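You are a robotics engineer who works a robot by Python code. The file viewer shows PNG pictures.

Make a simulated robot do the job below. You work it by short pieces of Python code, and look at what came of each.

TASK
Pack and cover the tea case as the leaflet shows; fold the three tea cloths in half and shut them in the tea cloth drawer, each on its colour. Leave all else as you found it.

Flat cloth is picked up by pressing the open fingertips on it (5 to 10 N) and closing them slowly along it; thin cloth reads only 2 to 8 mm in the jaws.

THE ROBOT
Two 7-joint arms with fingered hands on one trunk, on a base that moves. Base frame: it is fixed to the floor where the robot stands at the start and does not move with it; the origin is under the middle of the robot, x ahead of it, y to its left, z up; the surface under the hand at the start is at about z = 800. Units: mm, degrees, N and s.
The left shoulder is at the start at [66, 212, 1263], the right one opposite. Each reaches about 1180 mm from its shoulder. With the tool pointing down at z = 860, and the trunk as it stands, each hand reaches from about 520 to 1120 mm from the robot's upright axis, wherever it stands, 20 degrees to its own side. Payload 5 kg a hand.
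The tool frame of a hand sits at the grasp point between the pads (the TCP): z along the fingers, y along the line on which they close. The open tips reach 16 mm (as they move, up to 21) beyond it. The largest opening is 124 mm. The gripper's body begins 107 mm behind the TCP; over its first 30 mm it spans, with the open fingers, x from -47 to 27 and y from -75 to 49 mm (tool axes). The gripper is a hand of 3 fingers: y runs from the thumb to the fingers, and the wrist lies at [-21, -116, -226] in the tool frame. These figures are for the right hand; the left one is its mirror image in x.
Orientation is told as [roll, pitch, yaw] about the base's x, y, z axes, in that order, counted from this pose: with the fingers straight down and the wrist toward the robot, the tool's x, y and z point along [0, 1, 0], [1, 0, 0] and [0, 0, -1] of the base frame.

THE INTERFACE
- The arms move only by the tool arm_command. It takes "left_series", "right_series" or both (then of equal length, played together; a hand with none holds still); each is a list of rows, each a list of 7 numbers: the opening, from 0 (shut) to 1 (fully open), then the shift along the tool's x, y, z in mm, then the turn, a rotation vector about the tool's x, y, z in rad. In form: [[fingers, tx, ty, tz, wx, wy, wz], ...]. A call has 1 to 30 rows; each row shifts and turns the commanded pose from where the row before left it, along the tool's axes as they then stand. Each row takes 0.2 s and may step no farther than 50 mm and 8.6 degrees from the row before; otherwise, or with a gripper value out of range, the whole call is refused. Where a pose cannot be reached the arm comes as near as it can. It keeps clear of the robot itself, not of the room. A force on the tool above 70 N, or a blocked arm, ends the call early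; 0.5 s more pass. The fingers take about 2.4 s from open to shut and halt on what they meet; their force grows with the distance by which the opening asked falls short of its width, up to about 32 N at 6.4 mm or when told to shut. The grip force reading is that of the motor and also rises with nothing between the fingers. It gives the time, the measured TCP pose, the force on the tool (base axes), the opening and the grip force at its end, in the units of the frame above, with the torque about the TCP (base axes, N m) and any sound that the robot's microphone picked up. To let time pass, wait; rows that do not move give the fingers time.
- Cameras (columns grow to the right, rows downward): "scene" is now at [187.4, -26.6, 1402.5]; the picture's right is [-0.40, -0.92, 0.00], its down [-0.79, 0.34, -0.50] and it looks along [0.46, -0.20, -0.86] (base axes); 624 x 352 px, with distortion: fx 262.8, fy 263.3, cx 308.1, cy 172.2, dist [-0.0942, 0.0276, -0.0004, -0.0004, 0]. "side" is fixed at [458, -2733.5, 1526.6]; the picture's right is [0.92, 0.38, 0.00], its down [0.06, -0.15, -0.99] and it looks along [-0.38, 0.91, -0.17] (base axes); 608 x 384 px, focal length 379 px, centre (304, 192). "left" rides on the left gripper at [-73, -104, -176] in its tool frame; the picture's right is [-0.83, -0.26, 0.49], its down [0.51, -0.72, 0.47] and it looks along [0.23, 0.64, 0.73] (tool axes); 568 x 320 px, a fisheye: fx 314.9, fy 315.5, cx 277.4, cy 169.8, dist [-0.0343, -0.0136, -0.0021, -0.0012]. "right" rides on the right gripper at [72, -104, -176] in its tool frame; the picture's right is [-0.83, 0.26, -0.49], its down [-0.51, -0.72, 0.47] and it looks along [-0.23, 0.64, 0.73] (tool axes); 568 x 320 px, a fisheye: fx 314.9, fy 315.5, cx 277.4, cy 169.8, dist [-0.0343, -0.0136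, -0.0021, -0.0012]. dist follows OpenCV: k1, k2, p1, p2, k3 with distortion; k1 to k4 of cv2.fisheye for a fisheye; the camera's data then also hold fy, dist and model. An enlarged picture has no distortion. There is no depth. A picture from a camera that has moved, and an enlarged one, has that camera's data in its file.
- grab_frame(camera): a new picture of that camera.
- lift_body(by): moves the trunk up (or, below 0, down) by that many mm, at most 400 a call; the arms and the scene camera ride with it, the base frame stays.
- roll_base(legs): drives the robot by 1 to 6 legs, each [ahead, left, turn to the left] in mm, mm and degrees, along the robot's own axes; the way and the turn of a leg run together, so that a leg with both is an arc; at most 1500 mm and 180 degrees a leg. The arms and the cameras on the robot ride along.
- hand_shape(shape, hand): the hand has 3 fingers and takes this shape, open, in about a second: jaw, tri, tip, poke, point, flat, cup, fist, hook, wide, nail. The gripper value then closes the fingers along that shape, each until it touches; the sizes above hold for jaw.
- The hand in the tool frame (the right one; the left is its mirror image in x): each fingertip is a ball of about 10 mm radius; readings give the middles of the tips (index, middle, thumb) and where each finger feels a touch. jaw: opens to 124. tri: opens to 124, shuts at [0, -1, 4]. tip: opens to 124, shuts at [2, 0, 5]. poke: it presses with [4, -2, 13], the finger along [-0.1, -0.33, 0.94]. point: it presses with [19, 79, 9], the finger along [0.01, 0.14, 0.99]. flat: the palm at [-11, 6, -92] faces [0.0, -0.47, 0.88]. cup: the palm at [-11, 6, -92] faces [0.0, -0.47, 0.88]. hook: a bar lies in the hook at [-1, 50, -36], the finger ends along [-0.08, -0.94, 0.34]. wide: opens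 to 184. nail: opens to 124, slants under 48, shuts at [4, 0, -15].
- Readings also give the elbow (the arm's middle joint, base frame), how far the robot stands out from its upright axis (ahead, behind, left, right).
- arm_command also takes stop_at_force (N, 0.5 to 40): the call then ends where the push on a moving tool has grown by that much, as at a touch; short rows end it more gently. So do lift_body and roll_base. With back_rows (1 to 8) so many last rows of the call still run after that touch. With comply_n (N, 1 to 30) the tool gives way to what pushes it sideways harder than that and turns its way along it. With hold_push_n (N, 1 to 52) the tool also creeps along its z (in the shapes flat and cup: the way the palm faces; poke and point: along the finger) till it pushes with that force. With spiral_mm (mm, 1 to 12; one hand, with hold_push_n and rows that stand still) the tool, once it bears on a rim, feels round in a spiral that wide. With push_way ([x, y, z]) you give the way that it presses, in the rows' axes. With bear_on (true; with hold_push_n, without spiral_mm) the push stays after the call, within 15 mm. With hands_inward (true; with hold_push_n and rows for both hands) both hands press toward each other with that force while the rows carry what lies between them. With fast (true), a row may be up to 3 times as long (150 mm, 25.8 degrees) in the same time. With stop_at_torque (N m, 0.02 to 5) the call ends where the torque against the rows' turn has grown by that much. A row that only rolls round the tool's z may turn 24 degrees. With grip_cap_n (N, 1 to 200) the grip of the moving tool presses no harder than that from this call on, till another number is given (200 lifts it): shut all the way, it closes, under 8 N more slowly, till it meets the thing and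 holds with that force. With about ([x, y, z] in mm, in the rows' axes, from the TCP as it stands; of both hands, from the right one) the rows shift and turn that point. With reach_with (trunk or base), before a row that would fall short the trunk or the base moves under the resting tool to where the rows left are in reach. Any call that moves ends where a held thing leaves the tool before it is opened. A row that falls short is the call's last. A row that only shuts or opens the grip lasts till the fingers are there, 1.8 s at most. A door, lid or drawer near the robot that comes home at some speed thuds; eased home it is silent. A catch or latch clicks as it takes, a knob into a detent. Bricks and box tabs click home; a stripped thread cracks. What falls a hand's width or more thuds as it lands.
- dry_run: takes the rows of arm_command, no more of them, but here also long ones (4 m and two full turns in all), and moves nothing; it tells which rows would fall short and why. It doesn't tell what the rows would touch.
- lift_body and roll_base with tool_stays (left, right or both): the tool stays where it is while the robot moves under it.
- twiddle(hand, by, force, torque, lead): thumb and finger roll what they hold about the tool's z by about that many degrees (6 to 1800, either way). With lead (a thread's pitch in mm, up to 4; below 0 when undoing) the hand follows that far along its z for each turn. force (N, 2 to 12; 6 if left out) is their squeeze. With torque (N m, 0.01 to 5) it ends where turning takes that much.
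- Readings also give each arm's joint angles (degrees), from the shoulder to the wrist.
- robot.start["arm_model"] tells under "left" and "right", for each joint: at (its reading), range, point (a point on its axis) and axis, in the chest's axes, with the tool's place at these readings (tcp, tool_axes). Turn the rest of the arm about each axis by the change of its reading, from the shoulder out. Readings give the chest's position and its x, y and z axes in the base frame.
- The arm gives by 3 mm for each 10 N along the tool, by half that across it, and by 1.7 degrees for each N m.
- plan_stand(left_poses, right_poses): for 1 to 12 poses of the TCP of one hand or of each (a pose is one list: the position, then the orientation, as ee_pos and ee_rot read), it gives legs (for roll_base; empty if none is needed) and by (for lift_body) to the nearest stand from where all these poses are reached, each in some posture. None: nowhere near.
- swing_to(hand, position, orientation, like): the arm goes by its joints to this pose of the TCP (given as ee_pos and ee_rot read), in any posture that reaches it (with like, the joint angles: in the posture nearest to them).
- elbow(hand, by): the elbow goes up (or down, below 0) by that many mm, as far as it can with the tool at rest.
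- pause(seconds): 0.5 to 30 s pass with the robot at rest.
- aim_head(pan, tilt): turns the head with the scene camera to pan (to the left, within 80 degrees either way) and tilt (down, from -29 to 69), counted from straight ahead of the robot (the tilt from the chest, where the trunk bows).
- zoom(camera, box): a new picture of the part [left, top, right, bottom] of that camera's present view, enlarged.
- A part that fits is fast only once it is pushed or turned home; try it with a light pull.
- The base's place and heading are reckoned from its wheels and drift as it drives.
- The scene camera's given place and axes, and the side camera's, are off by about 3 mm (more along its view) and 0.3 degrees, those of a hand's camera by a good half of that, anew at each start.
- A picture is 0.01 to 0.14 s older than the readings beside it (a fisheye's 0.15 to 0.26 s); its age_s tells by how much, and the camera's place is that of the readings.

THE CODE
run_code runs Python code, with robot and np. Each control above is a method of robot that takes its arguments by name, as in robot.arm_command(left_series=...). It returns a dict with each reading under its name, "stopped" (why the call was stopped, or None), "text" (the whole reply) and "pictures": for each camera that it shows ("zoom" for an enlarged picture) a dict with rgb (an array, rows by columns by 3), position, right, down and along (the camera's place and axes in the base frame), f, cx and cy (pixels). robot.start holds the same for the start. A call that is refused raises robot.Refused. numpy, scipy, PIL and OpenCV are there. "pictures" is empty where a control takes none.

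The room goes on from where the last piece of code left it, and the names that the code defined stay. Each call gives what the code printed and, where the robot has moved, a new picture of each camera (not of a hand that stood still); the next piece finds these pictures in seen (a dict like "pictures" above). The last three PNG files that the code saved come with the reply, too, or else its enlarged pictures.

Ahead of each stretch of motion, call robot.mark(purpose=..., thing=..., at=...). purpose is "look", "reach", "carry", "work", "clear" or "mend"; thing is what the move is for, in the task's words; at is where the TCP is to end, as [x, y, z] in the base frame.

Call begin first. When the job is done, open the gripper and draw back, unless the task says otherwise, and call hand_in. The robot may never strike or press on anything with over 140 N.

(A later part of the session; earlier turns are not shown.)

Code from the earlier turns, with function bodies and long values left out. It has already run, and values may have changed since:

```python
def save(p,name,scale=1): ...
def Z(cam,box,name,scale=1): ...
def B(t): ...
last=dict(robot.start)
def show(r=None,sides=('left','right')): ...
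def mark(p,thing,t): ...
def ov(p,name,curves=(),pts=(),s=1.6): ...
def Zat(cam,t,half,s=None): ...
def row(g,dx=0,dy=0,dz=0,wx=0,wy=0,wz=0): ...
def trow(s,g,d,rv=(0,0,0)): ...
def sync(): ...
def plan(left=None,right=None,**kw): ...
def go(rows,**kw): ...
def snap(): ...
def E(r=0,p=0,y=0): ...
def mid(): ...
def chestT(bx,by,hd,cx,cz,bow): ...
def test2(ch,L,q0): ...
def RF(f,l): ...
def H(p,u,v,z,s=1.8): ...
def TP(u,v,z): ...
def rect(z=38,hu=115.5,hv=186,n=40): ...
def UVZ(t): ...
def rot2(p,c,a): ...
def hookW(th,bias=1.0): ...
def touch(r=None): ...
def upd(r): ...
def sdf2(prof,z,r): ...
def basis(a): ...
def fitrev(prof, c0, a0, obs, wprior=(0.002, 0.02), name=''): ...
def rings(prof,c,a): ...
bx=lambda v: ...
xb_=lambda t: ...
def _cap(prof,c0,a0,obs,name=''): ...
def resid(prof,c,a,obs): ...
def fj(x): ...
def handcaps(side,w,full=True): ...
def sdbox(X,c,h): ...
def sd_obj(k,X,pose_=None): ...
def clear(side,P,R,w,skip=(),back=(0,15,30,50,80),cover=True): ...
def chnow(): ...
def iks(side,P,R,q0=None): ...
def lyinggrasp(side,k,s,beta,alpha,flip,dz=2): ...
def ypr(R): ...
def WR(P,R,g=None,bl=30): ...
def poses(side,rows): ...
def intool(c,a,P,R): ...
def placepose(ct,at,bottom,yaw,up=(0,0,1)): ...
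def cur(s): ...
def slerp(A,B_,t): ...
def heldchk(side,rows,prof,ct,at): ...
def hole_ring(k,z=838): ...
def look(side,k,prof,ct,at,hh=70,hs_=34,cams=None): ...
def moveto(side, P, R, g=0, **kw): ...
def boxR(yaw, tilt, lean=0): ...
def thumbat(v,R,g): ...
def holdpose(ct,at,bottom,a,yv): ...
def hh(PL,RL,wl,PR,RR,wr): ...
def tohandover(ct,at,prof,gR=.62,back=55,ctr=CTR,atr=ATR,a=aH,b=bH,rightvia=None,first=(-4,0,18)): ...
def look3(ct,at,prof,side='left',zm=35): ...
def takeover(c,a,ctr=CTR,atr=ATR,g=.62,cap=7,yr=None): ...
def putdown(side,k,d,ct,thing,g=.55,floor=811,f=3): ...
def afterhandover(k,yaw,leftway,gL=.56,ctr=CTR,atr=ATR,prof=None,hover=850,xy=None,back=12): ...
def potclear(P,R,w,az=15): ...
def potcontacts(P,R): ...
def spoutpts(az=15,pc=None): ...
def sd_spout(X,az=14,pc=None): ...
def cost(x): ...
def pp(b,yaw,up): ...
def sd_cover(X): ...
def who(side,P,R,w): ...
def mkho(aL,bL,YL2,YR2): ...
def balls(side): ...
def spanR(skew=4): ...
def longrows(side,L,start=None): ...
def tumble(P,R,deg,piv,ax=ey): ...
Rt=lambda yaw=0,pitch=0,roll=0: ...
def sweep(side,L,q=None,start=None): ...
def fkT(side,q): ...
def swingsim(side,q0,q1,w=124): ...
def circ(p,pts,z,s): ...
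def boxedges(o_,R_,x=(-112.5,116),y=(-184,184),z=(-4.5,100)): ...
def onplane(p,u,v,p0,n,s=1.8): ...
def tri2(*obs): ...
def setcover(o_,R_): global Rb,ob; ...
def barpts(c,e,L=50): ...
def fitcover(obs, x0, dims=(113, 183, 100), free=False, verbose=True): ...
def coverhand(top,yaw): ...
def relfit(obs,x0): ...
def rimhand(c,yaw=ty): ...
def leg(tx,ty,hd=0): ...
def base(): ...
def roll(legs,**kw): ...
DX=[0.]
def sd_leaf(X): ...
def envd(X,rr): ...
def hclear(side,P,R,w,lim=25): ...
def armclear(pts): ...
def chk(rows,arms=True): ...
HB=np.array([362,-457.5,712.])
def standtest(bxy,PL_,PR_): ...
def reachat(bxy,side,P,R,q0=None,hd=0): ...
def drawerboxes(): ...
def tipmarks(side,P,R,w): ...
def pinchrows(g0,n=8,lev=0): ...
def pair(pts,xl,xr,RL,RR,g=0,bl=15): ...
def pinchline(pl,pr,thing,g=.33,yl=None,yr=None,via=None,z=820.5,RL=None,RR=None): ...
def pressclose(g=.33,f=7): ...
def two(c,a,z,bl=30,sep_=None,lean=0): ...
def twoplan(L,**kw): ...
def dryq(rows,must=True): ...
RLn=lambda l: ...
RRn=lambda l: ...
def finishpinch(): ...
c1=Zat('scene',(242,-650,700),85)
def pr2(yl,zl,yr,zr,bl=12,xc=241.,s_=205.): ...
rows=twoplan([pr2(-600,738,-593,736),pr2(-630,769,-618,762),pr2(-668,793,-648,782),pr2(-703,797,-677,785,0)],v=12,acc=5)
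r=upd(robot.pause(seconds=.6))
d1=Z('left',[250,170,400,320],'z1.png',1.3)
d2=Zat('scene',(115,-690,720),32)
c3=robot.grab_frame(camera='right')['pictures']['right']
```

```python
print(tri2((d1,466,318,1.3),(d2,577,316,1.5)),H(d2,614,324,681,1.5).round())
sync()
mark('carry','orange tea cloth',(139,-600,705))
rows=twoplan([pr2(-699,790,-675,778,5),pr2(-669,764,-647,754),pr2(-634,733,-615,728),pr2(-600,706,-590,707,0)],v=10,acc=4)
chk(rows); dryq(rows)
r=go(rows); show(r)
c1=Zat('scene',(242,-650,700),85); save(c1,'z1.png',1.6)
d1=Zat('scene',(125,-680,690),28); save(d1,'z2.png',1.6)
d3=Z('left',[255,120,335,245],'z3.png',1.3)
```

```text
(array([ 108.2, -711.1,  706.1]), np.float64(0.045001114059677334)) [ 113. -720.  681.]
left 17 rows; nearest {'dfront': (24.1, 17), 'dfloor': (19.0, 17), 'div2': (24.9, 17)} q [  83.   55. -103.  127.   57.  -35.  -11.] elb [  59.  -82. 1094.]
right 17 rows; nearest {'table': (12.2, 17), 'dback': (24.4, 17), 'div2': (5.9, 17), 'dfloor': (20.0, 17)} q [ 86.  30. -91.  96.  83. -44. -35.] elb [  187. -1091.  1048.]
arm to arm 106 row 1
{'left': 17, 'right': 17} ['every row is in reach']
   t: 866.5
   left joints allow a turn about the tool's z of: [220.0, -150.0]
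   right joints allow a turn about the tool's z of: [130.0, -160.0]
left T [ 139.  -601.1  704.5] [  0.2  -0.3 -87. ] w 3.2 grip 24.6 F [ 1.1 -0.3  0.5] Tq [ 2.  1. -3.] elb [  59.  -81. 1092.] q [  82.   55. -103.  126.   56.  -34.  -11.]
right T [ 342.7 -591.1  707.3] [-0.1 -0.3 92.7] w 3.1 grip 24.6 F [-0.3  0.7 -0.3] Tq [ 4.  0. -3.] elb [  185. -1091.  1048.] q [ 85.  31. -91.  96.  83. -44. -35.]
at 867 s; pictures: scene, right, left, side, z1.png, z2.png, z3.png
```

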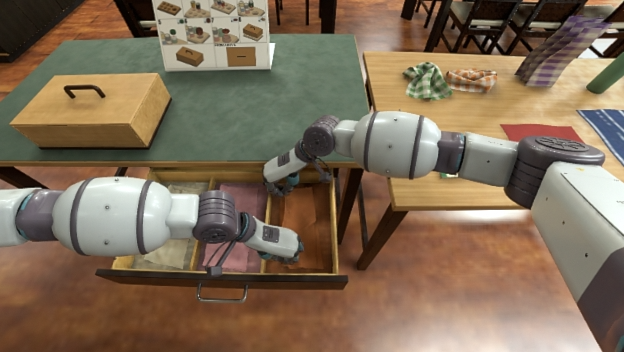

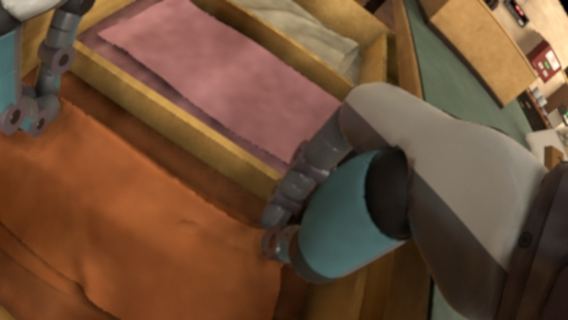

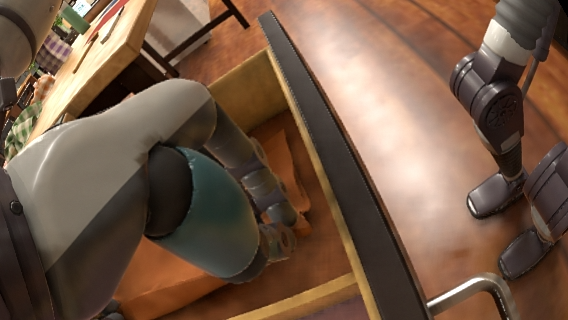

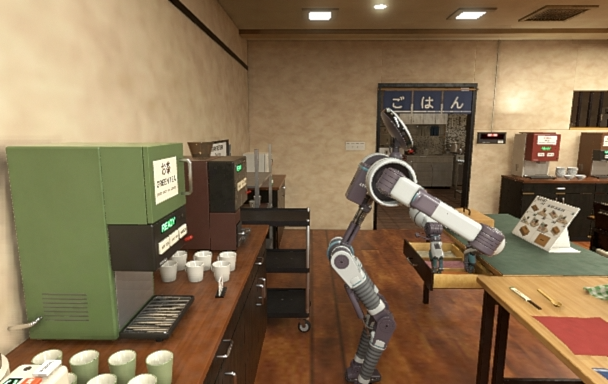

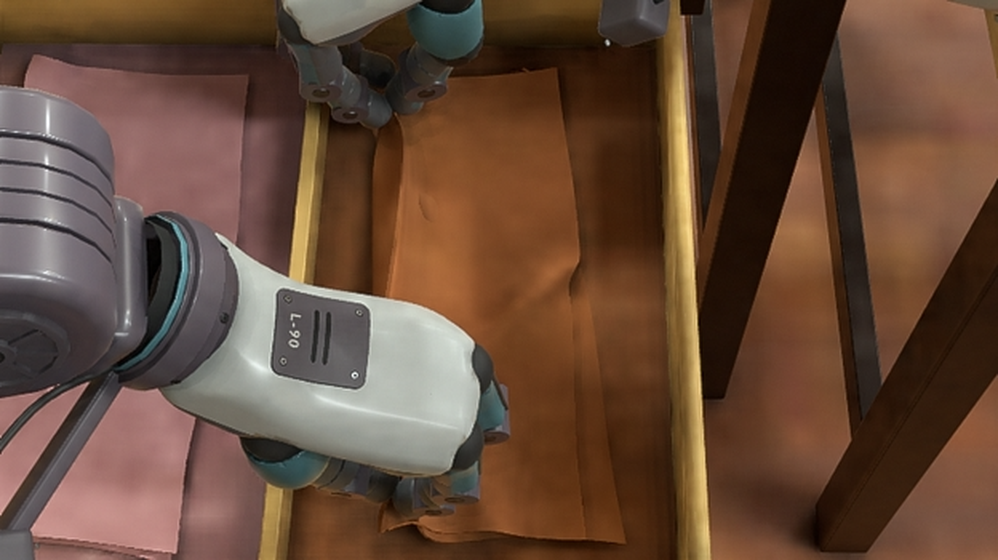

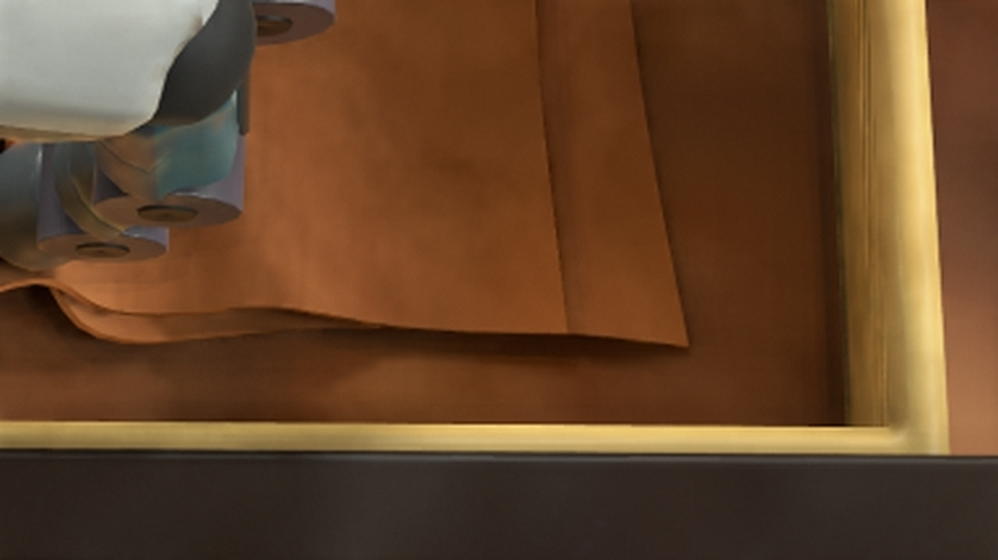

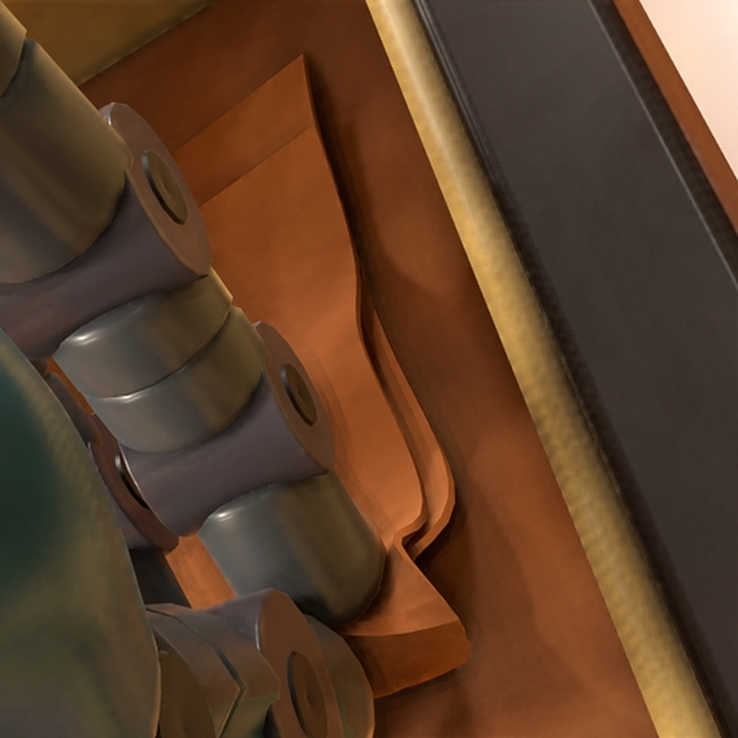

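```python
sync()
r1=plan(left=[WR((138.5,-589,704),Rt(-89),0.0)],right=[WR((342,-592,707),Rt(91),0.0)],v=6,acc=4)
rows={'left':r1['left']+[row(.08),row(.14),row(.14)],'right':r1['right']+[row(.08,0,-2,-1),row(.13,0,-2,-1),row(.13)]}
chk(rows); dryq(rows)
mark('clear','orange tea cloth',(140,-590,790))
r=go(rows); show(r)
rows=plan(left=[WR((138.5,-589,740),Rt(-89),.14,10),WR((135,-570,805),Rt(-84),.2)],right=[WR((341,-597,745),Rt(91),.13,10),WR((335,-640,850),Rt(84),.22)],v=22,acc=7)
chk(rows); dryq(rows)
r=go(rows); show(r)
c1=Zat('scene',(242,-650,700),85); save(c1,'z1.png',1.6)
c2=robot.grab_frame(camera='left')['pictures']['left']; save(c2,'l.png',1.6)
c3=robot.grab_frame(camera='right')['pictures']['right']; save(c3,'r.png',1.6)
```

```text
left 7 rows; nearest {'dfront': (22.9, 4), 'div2': (5.3, 6), 'dfloor': (17.0, 4)} q [  84.   56. -105.  126.   60.  -34.  -16.] elb [  57.  -78. 1103.]
right 7 rows; nearest {'table': (12.4, 4), 'div2': (5.8, 6), 'dfloor': (20.0, 4), 'dback': (24.5, 4)} q [ 85.  31. -91.  97.  81. -44. -32.] elb [  182. -1098.  1049.]
arm to arm 111 row 1
{'left': 7, 'right': 7} ['every row is in reach']
   t: 868.9
   left joints allow a turn about the tool's z of: [220.0, -160.0]
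   right joints allow a turn about the tool's z of: [130.0, -160.0]
left T [ 138.8 -589.3  704.5] [ -0.3   0.2 -89. ] w 18.5 grip 0.0 F [-0.6 -0.5  0.3] Tq [-2. -5. -1.] elb [  55.  -79. 1103.] q [  84.   56. -105.  126.   61.  -34.  -16.]
right T [ 341.5 -594.9  708.9] [ 0.  -0.1 90.8] w 16.5 grip 0.1 F [-0.4 -3.   1.8] Tq [ 8. -5. -5.] elb [  181. -1098.  1049.] q [ 85.  31. -91.  97.  81. -44. -32.]
left 11 rows; nearest {'dfront': (23.1, 1), 'div2': (5.5, 1), 'dfloor': (21.1, 1)} q [  90.   64. -101.  137.   63.  -40.   -9.] elb [  27.  -43. 1153.]
right 11 rows; nearest {'table': (15.3, 1), 'dback': (25.0, 1), 'div2': (9.9, 1)} q [ 93.  41. -87. 112.  80. -50. -17.] elb [  172. -1163.  1119.]
arm to arm 117 row 1
{'left': 11, 'right': 11} ['every row is in reach']
   t: 871.7
   left joints allow a turn about the tool's z of: [230.0, -30.0]
   right joints allow a turn about the tool's z of: [110.0, -170.0]
left T [ 136.1 -570.4  806.3] [  0.1   0.  -84.2] w 23.8 grip 0.1 F [ 0.9  0.5 -0.7] Tq [ 3. -1. -1.] elb [  24.  -42. 1151.] q [  90.   64. -101.  137.   63.  -40.   -9.]
right T [ 334.6 -637.6  849.3] [ 0.3  0.  83.8] w 26.7 grip 0.1 F [0.1 0.4 0.1] Tq [ 1. -2. -2.] elb [  174. -1163.  1116.] q [ 93.  40. -87. 112.  80. -50. -16.]
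at 872 s; pictures: scene, right, left, side, z1.png, l.png, r.png
```

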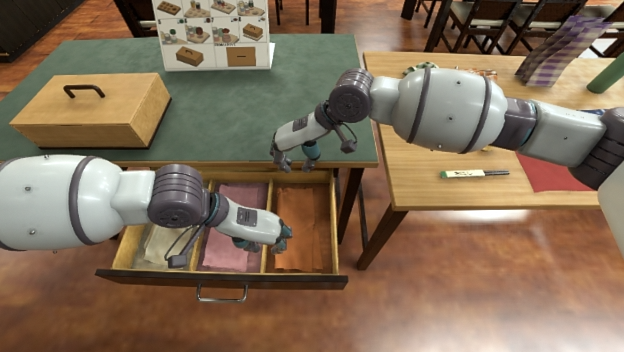

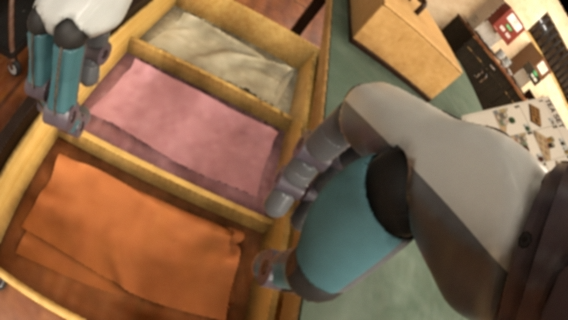

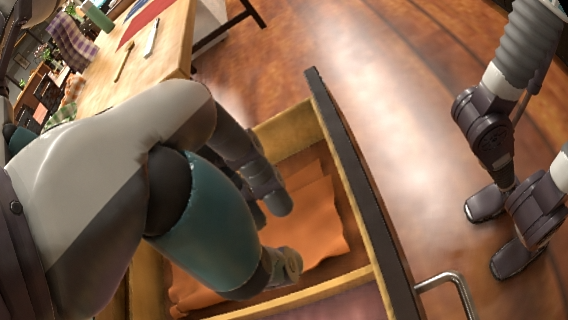

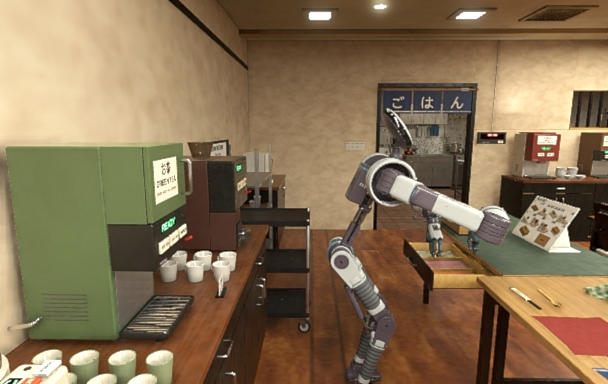

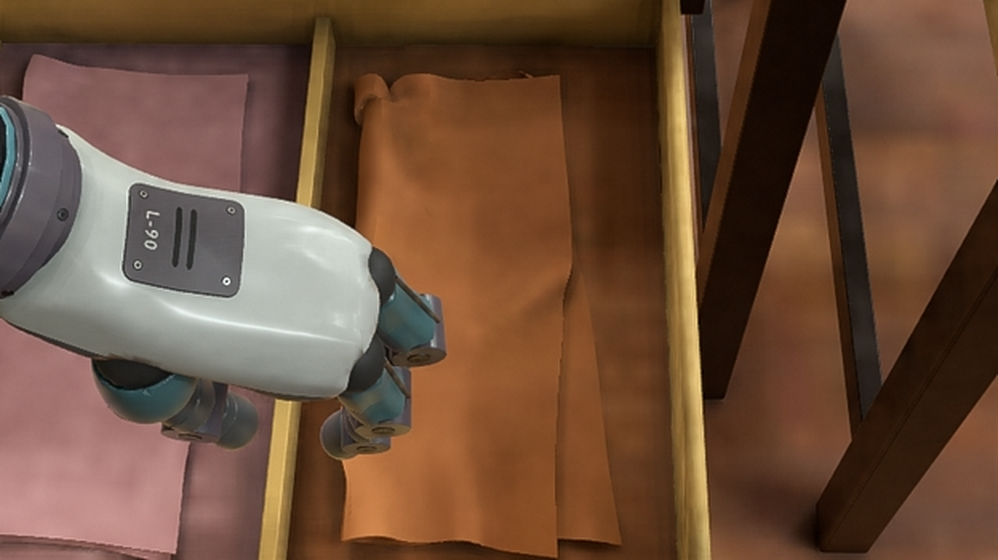

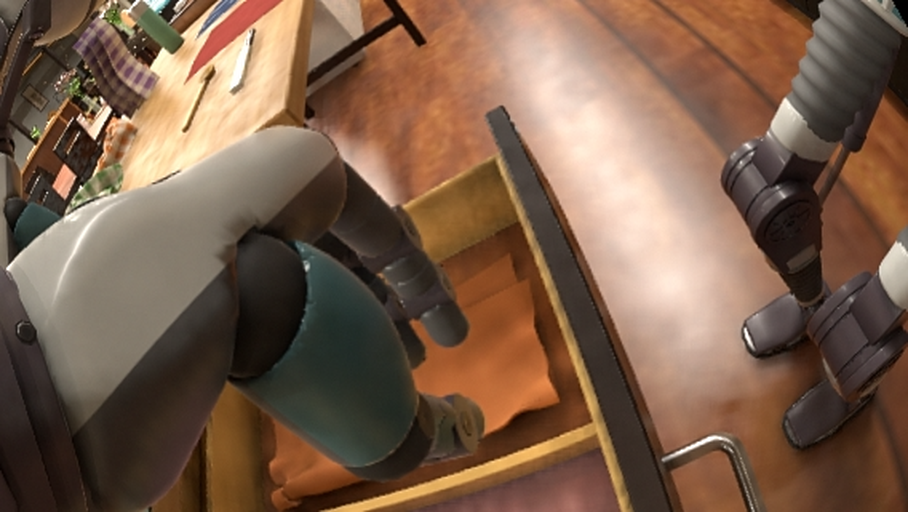

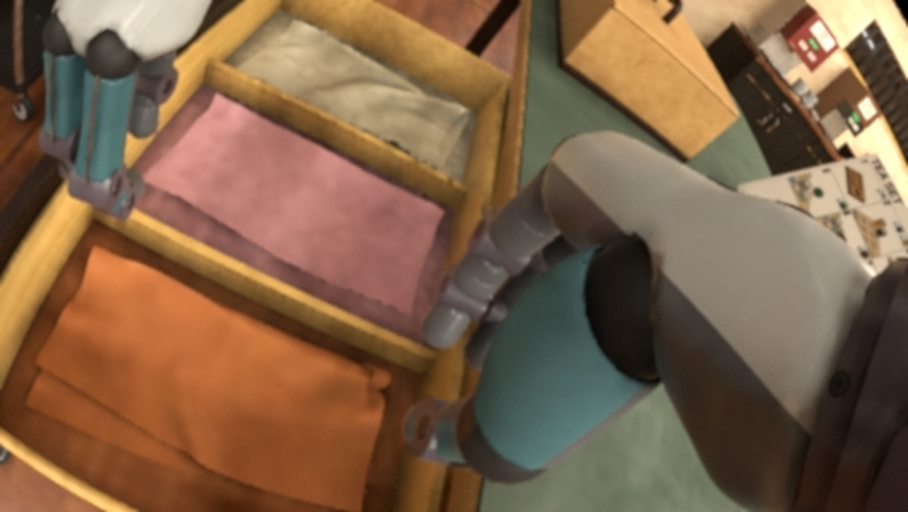

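```python
d1=Zat('scene',(135,-645,690),34); save(d1,'z1.png',1.6)
d2=Zat('scene',(345,-630,690),32); save(d2,'z2.png',1.6)
d3=Z('right',[0,140,270,320],'z3.png',1.4)
for n,(u,v,z) in dict(up_near=(557,557,684),lo_near=(622,545,680),mid=(572,280,684),up_far=(560,75,684),lo_far=(527,73,682),fold_n=(342,540,690),fold_f=(357,90,690),fold_m=(356,220,688)).items(): print(n,H(c1,u,v,z,1.6).round())
```

```text
up_near [ 111. -677.  684.]
lo_near [ 117. -708.  680.]
mid [ 247. -685.  684.]
up_far [ 369. -680.  684.]
lo_far [ 371. -661.  682.]
fold_n [ 116. -578.  690.]
fold_f [ 355. -568.  690.]
fold_m [ 278. -573.  688.]
at 872 s; pictures: z1.png, z2.png, z3.png
```

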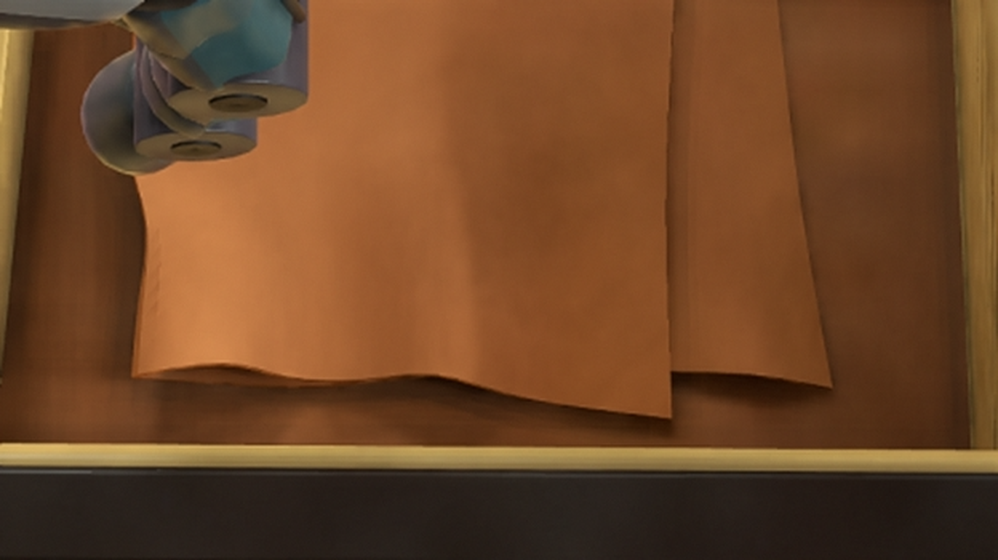

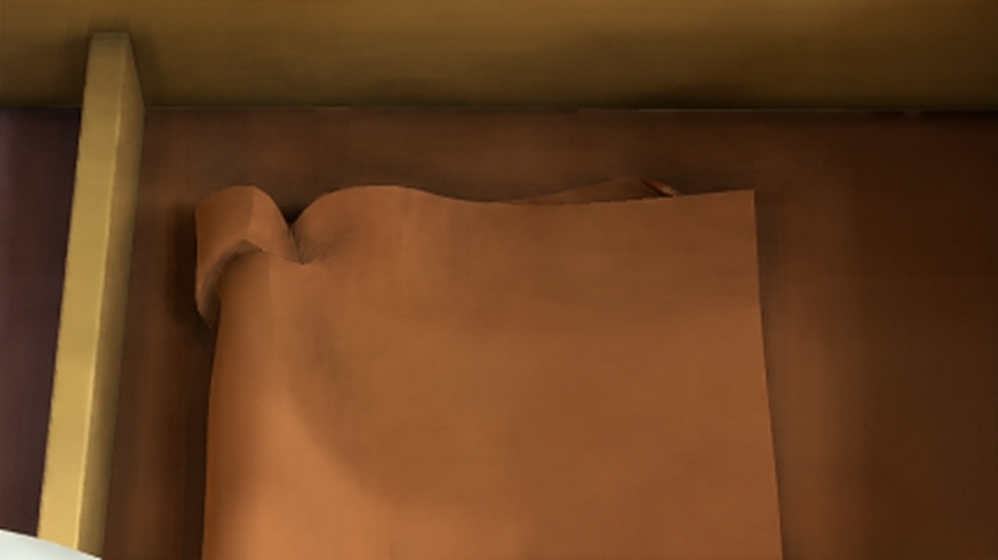

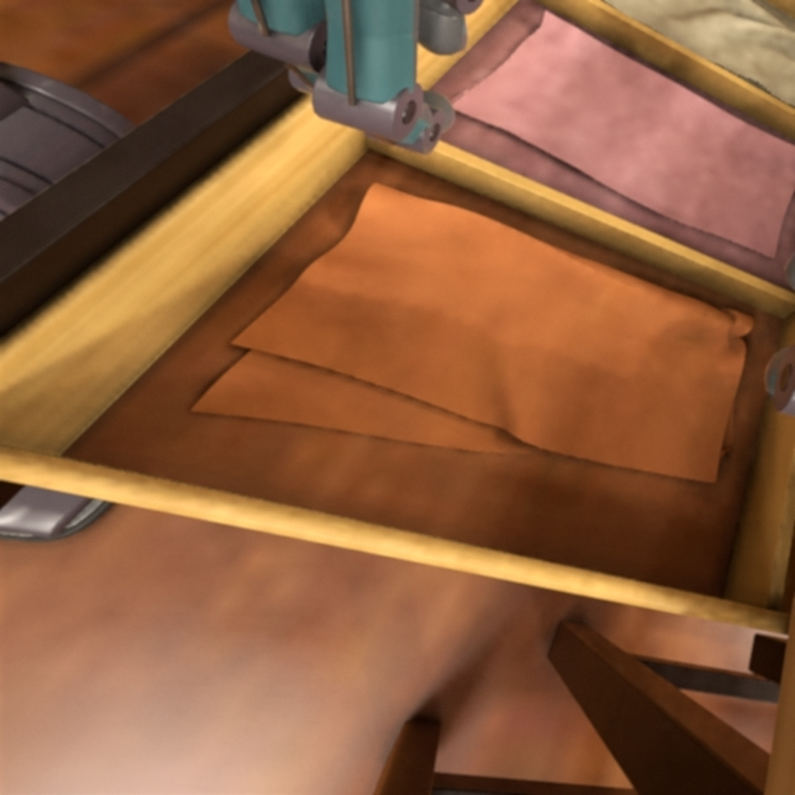

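```python
h1=Zat('scene',(40,-455,712),45); save(h1,'z1.png',1.6)
h2=Z('left',[400,250,500,320],'z2.png',1.2)
print(HB,DX)
ov(h1,'z1.png',[np.array([B([31,y,712]) for y in np.linspace(-515,-400,20)])])
```

```text
[ 362.  -457.5  712. ] [np.float64(331.2218262214548)]
at 872 s; pictures: z2.png, z1.png
```

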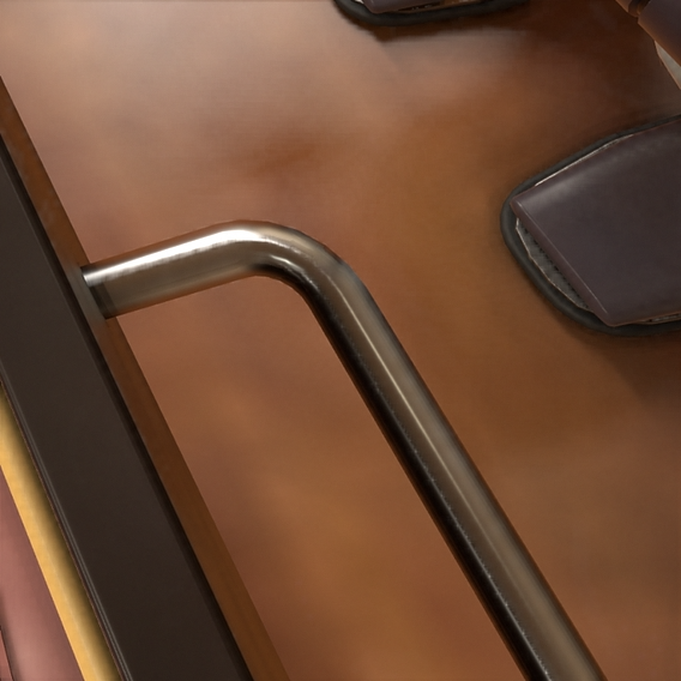

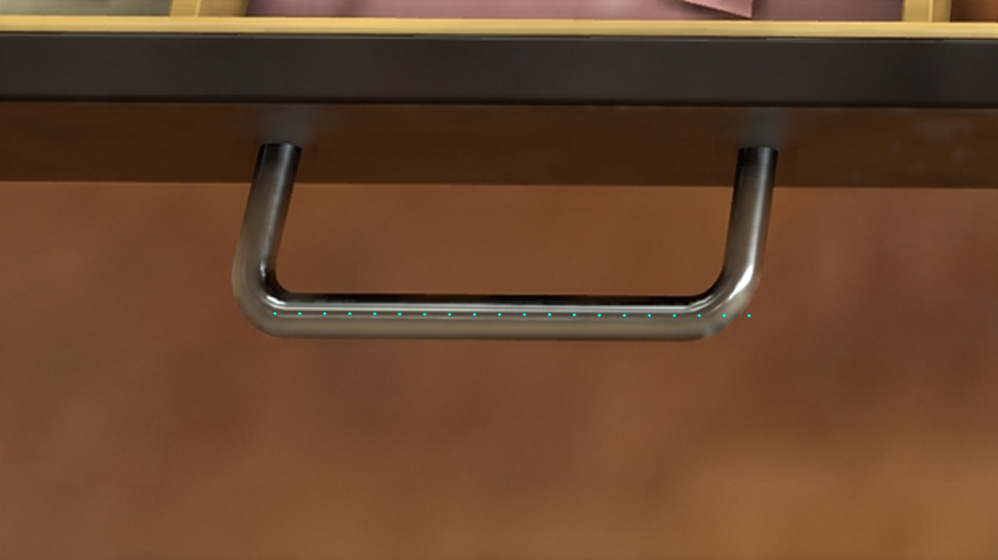

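```python
sync()
RH=Rt(0,-58); bar=np.array([31.,-454,712]); PG=bar-RH@np.array([3.5,1,-8]); zt=RH@[0,0,1]; print(PG.round(1),zt.round(2))
Lw=[(np.array([110,-400,806.]),Rt(-76,-14),.22),(np.array([20,-340,800.]),Rt(-48,-42),.25),(np.array([-35,-410,757.]),Rt(-14,-56),.27),(PG-zt*50,RH,.27),(PG-zt*28,RH,.27)]
sweep('left',Lw)
rows=plan(left=[WR(P,R,g,bl) for (P,R,g),bl in zip(Lw,(50,50,35,12,0))],right=[WR((330,-760,910),Rt(55),.4,50),WR((330,-830,930),Rt(35),.5)],v=36,acc=10)
chk(rows); dryq(rows,must=False)
q=last['left_joint angles']
for i,(P,R,g) in enumerate(poses('left',rows['left'])):
    q,e,pts=iks('left',P,R,q)
    if i%2==0: print(i,P.round(),round(np.linalg.norm(pts[5]-pts[1])),pts[5].round(),pts[3].round(),q.round())
```

```text
[  37.3 -457.5  706.9] [ 0.8  0.  -0.5]
[ 110. -400.  806.] [ -0. -14. -76.] [  87.   91. -105.  131.  122.  -24.  -80.] 0.0 [-176.   22. 1243.] [  90. -233.  997.] {}
[  20. -340.  800.] [ -0. -42. -48.] [ 121.  126. -147.  129.  164.  -34. -129.] 40.8 [-450.  -58. 1204.] [-112. -143.  930.] {}
[ -35. -410.  757.] [  0. -56. -14.] [ 120.  147. -147.  137.  151.  -28. -116.] 207.7 [-577. -181. 1197.] [-205. -195.  956.] {}
[  -5. -458.  733.] [  0. -58.   0.] [ 122.  147. -147.  143.  131.  -17.  -91.] 294.6 [-575. -181. 1187.] [-184. -225.  982.] {}
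[  14. -458.  722.] [  0. -58.   0.] [ 125.  147. -147.  142.  123.  -18.  -83.] 303.9 [-570. -181. 1166.] [-171. -220.  978.] {}
left 22 rows; nearest {'dface': (20.0, 9), 'ikerr': (-303.9, 22)} q [ 125.  147. -147.  142.  123.  -18.  -83.] elb [-570. -181. 1166.]
right 22 rows; nearest {} q [ 92.  65. -79. 131.  55. -57.  36.] elb [   30. -1299.  1175.]
arm to arm 140 row 1
{'left': 22, 'right': 22} ['left hand would fall short: row 10, 11, 12, 13, 14, 15, 16, 17, 18, 19, 20, 21, 22 (row 10: joint 3, 5 at its end (1 is at the shoulder); short by 8.0 mm and 3.0 degrees; another posture of the arm reaches the last pose; with reach_with the robot looks for a place from which the rows are in reach)']
0 [ 135. -561.  806.] 405 [ 142. -441. 1030.] [  15.  -36. 1157.] [  90.   65. -101.  137.   64.  -38.  -11.]
2 [ 128. -515.  806.] 405 [ 128. -380. 1022.] [ -46.   -6. 1183.] [  90.   74. -102.  137.   72.  -31.  -23.]
4 [ 117. -447.  806.] 423 [ 106. -292. 1008.] [-130.   17. 1220.] [  87.   85. -103.  135.   97.  -24.  -53.]
6 [  94. -395.  805.] 440 [  58. -219.  985.] [-200.   23. 1252.] [  89.   95. -111.  132.  136.  -20.  -95.]
8 [  66. -370.  803.] 452 [ -16. -179.  949.] [-301.    9. 1232.] [ 116.  106. -142.  130.  164.  -23. -128.]
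10 [  34. -356.  799.] 453 [ -82. -159.  937.] [-404.  -31. 1213.] [ 120.  119. -147.  130.  164.  -29. -130.]
12 [   8. -361.  788.] 435 [-139. -165.  942.] [-479.  -78. 1212.] [ 119.  130. -147.  133.  164.  -29. -130.]
14 [ -15. -384.  773.] 426 [-182. -177.  940.] [-568. -181. 1158.] [ 126.  147. -147.  134.  144.  -34. -111.]
16 [ -27. -412.  757.] 400 [-199. -197.  957.] [-576. -181. 1191.] [ 121.  147. -147.  138.  149.  -27. -114.]
18 [ -11. -448.  738.] 370 [-189. -219.  977.] [-575. -181. 1190.] [ 121.  147. -147.  142.  137.  -19.  -98.]
20 [   8. -457.  725.] 368 [-175. -221.  979.] [-572. -181. 1172.] [ 124.  147. -147.  142.  125.  -18.  -85.]
at 872 s; pictures: scene, side
```

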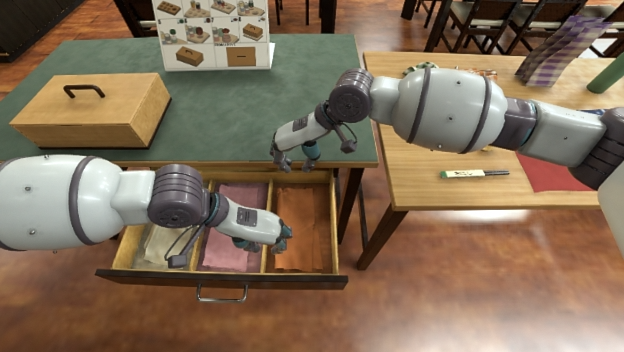

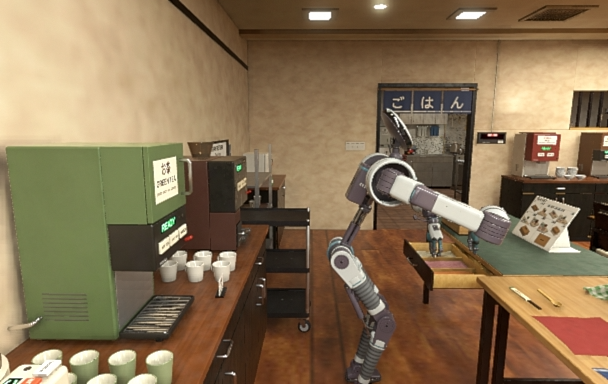

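```python
def trial(Lw,bls,verbose=False):
    rows=plan(left=[WR(P,R,g,bl) for (P,R,g),bl in zip(Lw,bls)],v=36,acc=10)
    q=last['left_joint angles']; Q=[np.array(q)]; em=0; dm=999
    for i,(P,R,g) in enumerate(poses('left',rows['left'])):
        q,e,pts=iks('left',P,R,q); Q.append(q); em=max(em,e); dm=min(dm,np.linalg.norm(pts[5]-pts[1]))
        if verbose and i%2==0: print(i,P.round(),round(np.linalg.norm(pts[5]-pts[1])),pts[5].round(),pts[3].round(),q.round())
    Q=np.array(Q); return rows,round(em,1),round(dm),np.abs(np.diff(Q,axis=0)).max().round(),np.abs(np.diff(Q,axis=0)).sum().round(),Q[-1].round()
end=[(PG-zt*55,RH,.27),(PG-zt*28,RH,.27)]
A=np.array
cands={
 'a':[(A([170,-420,800.]),Rt(-45,0),.22),(A([130,-310,800.]),Rt(-5,-15),.25),(A([0,-330,790.]),Rt(0,-48),.27)]+end,
 'b':[(A([150,-400,800.]),Rt(-40,-5),.22),(A([60,-290,800.]),Rt(0,-25),.25),(A([-30,-380,765.]),Rt(0,-52),.27)]+end,
 'c':[(A([200,-470,800.]),Rt(-40,0),.22),(A([210,-420,795.]),Rt(0,-20),.25),(A([110,-420,795.]),Rt(0,-55),.27),(A([0,-440,790.]),Rt(0,-58),.27)]+end,
 'd':[(A([130,-400,800.]),Rt(-50,0),.22),(A([30,-290,795.]),Rt(-15,-12),.25),(A([-25,-370,745.]),Rt(0,-38),.27)]+end,
}
res={}
for k,Lw in cands.items():
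    res[k]=trial(Lw,[50]*(len(Lw)-2)+[12,0]); print(k,len(res[k][0]['left']),res[k][1:]); dryq(res[k][0],must=False)
```

```text
a 24 (np.float64(0.0), 355, np.float64(18.0), np.float64(594.0), array([  47.,   55., -123.,  120.,  -91., -111.,  117.]))
{'left': 24} ['every row is in reach']
b 23 (np.float64(0.0), 356, np.float64(20.0), np.float64(623.0), array([  50.,   53., -127.,  120.,  -90., -114.,  117.]))
{'left': 23} ['every row is in reach']
c 26 (np.float64(0.0), 361, np.float64(14.0), np.float64(518.0), array([  30.,   58., -102.,  120.,  -97., -100.,  117.]))
{'left': 26} ['every row is in reach']
d 21 (np.float64(0.3), 354, np.float64(44.0), np.float64(744.0), array([  50.,   53., -127.,  120.,  -90., -114.,  117.]))
{'left': 21} ['every row is in reach']
at 872 s; pictures: scene, side
```

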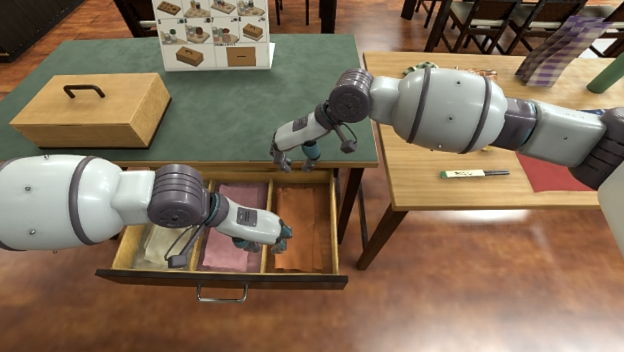

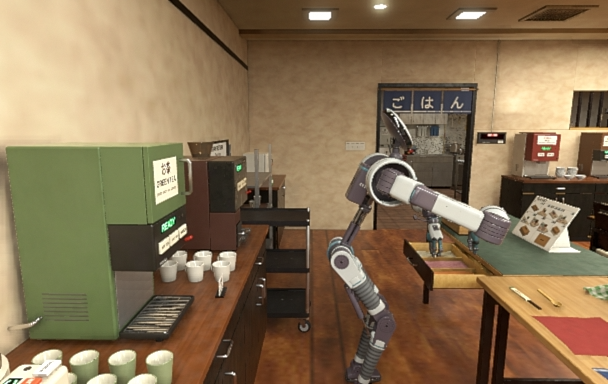

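```python
RP=E(-14,0,0)@Rt(-88)
def bard(P,R,w,bx):
    pts,rs,ids=handcaps('left',w); X=P+pts@R.T; y=np.clip(X[:,1],-514,-394)
    d=np.linalg.norm(X-np.c_[np.full(len(X),bx),y,np.full(len(X),712.)],axis=1)-rs-5; i=d.argmin(); return round(d[i],1),ids[i],pts[i].round(),X[i].round()
for x in (-12,-5,0,2): print(x,bard(np.array([x,-438,700.]),RP,0,31))
Lw=[(A([85,-440,802.]),E(-14,0,0)@Rt(-86),.1),(A([-14,-405,790.]),E(-22,0,0)@Rt(-88),0.02),(A([-16,-432,735.]),E(-16,0,0)@Rt(-88),0.02),(A([-12,-438,700.]),RP,0.02)]
out=trial(Lw,[50,30,15,0],True); print(out[1:]); chk(out[0]); dryq(out[0],must=False)
print(min(bard(P,R,g*124,31)[0] for P,R,g in poses('left',out[0]['left'])))
DX[0]=0; print('at home',hclear('left',np.array([331,-438,700.]),RP,0,40)); DX[0]=331.2
print(reachat(base()[0],'left',[331,-438,700.],RP,q0=list(out[-1])))
```

```text
-12 (np.float64(11.3), np.int64(1), array([16., 20., -4.]), array([   5., -456.,  708.]))
-5 (np.float64(4.4), np.int64(1), array([16., 20., -4.]), array([  12., -456.,  708.]))
0 (np.float64(-0.5), np.int64(1), array([16., 20., -4.]), array([  17., -456.,  708.]))
2 (np.float64(-2.4), np.int64(1), array([16., 20., -4.]), array([  19., -456.,  708.]))
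0 [ 132. -561.  806.] 405 [ 142. -440. 1030.] [  15.  -35. 1158.] [  90.   66. -101.  137.   65.  -38.  -12.]
2 [ 115. -516.  804.] 407 [ 125. -376. 1017.] [ -49.   -5. 1184.] [  90.   75. -103.  137.   78.  -31.  -31.]
4 [  83. -453.  802.] 426 [  96. -288.  995.] [-134.   18. 1218.] [  85.   86. -103.  134.  111.  -27.  -71.]
6 [  23. -418.  795.] 432 [  39. -234.  970.] [-191.   23. 1248.] [  82.   93. -108.  133.  134.  -29. -103.]
8 [ -15. -421.  758.] 437 [   2. -239.  935.] [-185.   22. 1239.] [  80.   92. -114.  133.  136.  -24. -111.]
10 [ -14. -435.  718.] 448 [   3. -264.  906.] [-150.   19. 1211.] [  79.   86. -116.  131.  126.  -18. -103.]
12 [ -12. -438.  700.] 458 [   5. -270.  891.] [-134.   16. 1199.] [  78.   84. -117.  130.  124.  -16. -101.]
(np.float64(0.0), 404, np.float64(21.0), np.float64(331.0), array([  78.,   84., -117.,  130.,  124.,  -16., -101.]))
left 13 rows; nearest {'dface': (22.9, 6)} q [  78.   84. -117.  130.  124.  -16. -101.] elb [-134.   16. 1199.]
arm to arm 142 row 1
{'left': 13} ['every row is in reach']
11.2
at home {'table': 21.2, 'dface': 38.3}
(0, 679, [90, 60, -103, 94, 140, -39, -96])
at 872 s; pictures: scene, side
```

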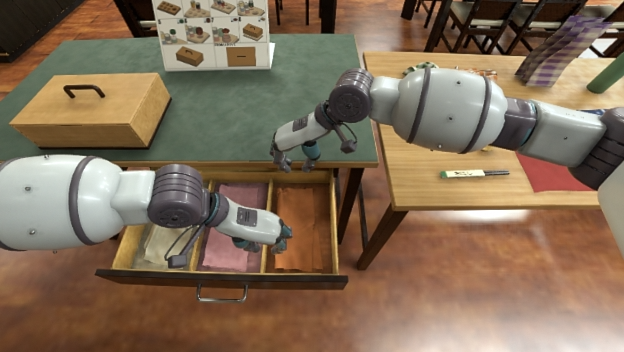

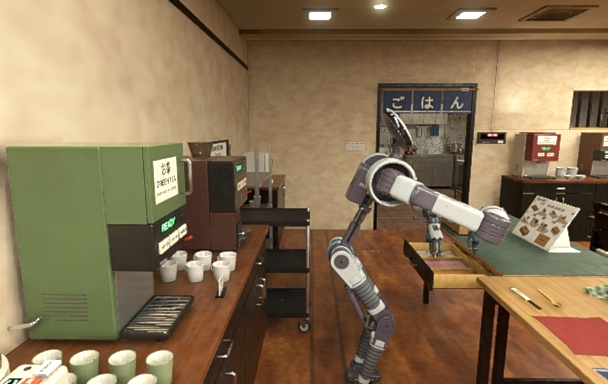

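```python
sync()
Lw=[(A([85,-440,804.]),E(-14,0,0)@Rt(-86),.2),(A([-16,-405,792.]),E(-22,0,0)@Rt(-88),.2),(A([-17,-426,735.]),E(-16,0,0)@Rt(-88),.2),(A([-12,-428,697.]),RP,.2)]
rows=plan(left=[WR(P,R,g,bl) for (P,R,g),bl in zip(Lw,(50,30,15,0))],right=[WR((365,-720,905),Rt(68),.45,50),WR((380,-800,935),Rt(55),.7)],v=32,acc=8)
chk(rows); dryq(rows); print(min(bard(P,R,g*124,31)[0] for P,R,g in poses('left',rows['left'])),bard(Lw[-1][0],RP,25,31))
mark('reach','tea cloth drawer',(-12,-428,697))
r=go(rows); show(r)
c1=Zat('scene',(230,-455,700),135); save(c1,'z1.png',1.7)
c2=robot.grab_frame(camera='left')['pictures']['left']; save(c2,'l.png',1.6)
c4=Zat('side',(150,-455,720),45); save(c4,'z3.png',1.6)
```

```text
left 15 rows; nearest {'dface': (23.3, 6)} q [  78.   85. -116.  129.  128.  -17. -105.] elb [-139.   17. 1202.]
right 15 rows; nearest {} q [ 97.  59. -81. 119.  75. -52.   6.] elb [   79. -1271.  1179.]
arm to arm 144 row 1
{'left': 15, 'right': 15} ['every row is in reach']
10.9 (np.float64(10.9), np.int64(1), array([ 16.,  42., -12.]), array([   5., -465.,  719.]))
   t: 875.1
   left joints allow a turn about the tool's z of: [180.0, -20.0]
   right joints allow a turn about the tool's z of: [150.0, -190.0]
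left T [ -12.9 -429.   696.8] [ -0.7 -14.3 -87.7] w 23.8 grip 0.0 F [ 0.1 -0.3  0.7] Tq [ 1. -2. -4.] elb [-138.   19. 1205.] q [  75.   84. -114.  128.  129.  -17. -106.]
right T [ 379.4 -800.   935.9] [-0.5  0.3 55.2] w 84.7 grip 0.1 F [-0.3 -0.2 -1.2] Tq [-0. -1.  0.] elb [   79. -1270.  1182.] q [ 97.  59. -81. 119.  74. -52.   6.]
at 875 s; pictures: scene, right, left, side, z1.png, l.png, z3.png
```

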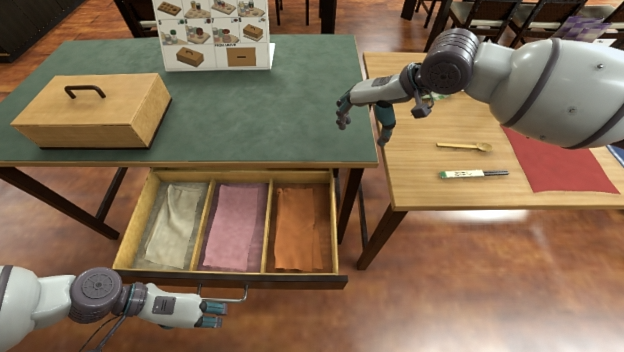

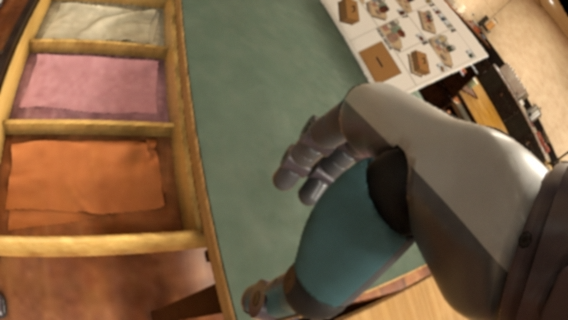

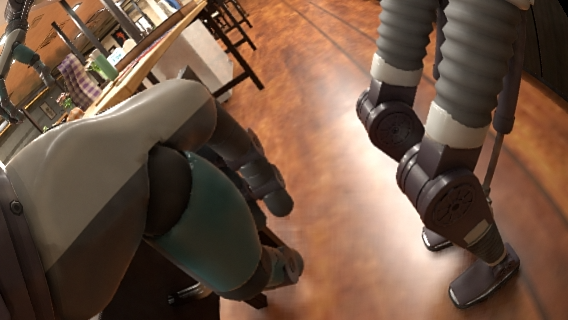

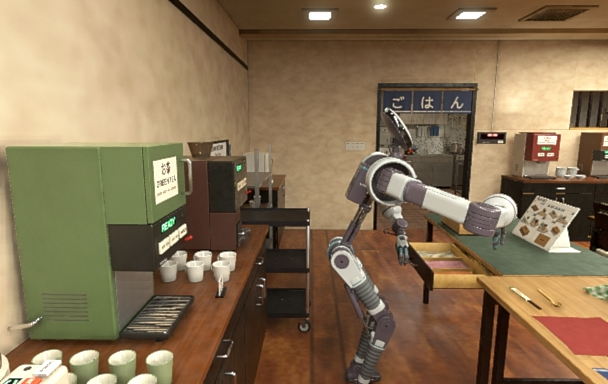

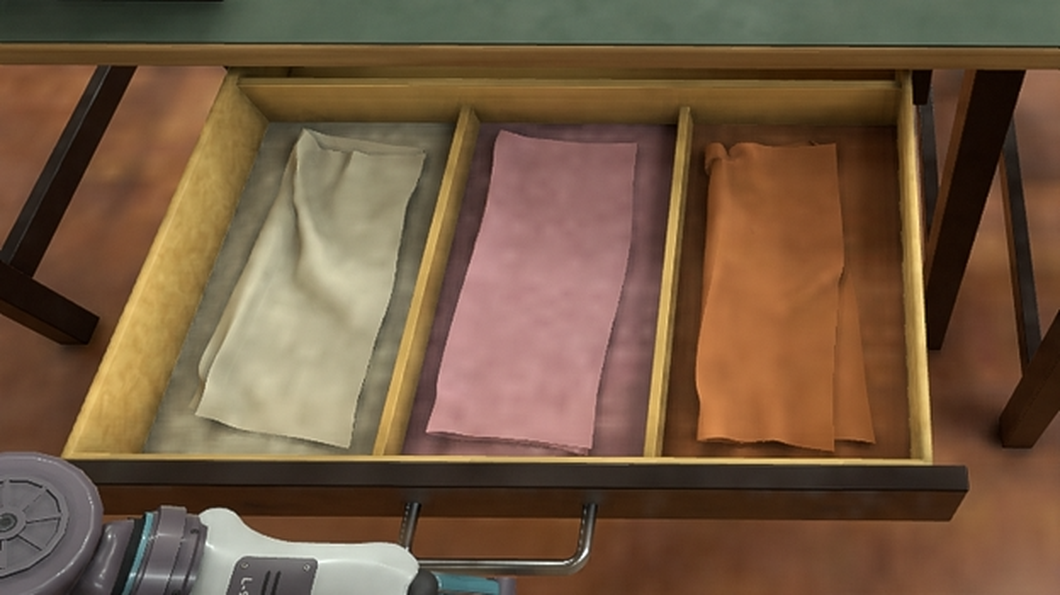

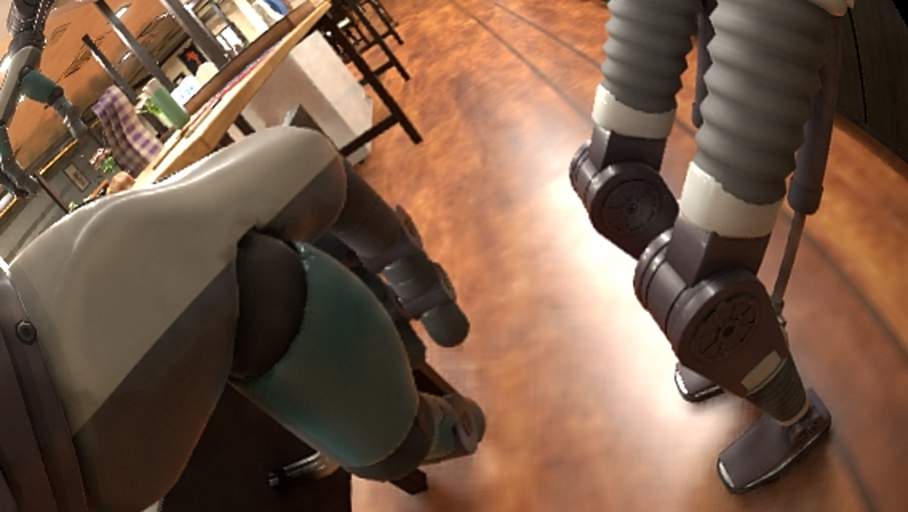

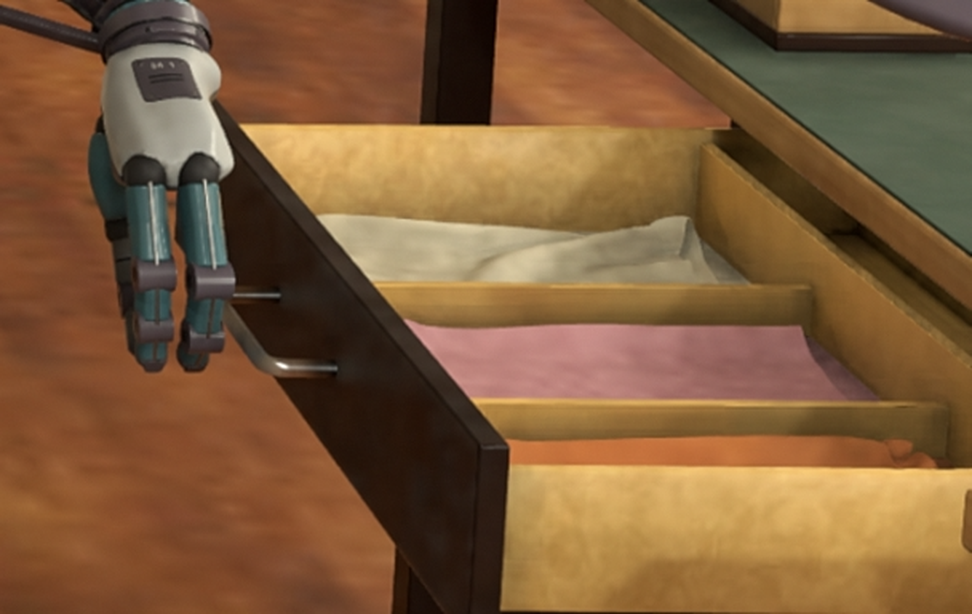

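```python
sync()
prof=np.array([3,5,5,7,10,14,17,19,20,20,20,20,20,20,20,20,19,17,14,11,8,5.]); prof*=(302+12.9)/prof.sum()
rows={'left':[trow('left',.2,np.array([d,0,0])) for d in prof]}
DX[0]=0; chk(rows); dryq(rows)
mark('work','tea cloth drawer',(330,-429,697))
r=go(rows); show(r,('left',))
c1=Zat('scene',(370,-455,720),70); save(c1,'z1.png',1.6)
c4=Zat('side',(350,-600,730),35); save(c4,'z3.png',1.6)
```

```text
left 22 rows; nearest {} q [  88.   63. -102.   97.  139.  -38.  -97.] elb [  28.  -47. 1143.]
arm to arm 317 row 22
{'left': 22} ['every row is in reach']
   t: 879.9
   left joints allow a turn about the tool's z of: [140.0, -70.0]
left T [ 301.2 -429.2  696.4] [ -0.7 -14.3 -87.9] w 24.2 grip 0.0 F [-2.5  0.5 -0.4] Tq [ 3. -3. -6.] elb [  32.  -47. 1146.] q [  89.   63. -104.   98.  140.  -38.  -97.]
at 880 s; pictures: scene, left, side, z1.png, z3.png
```

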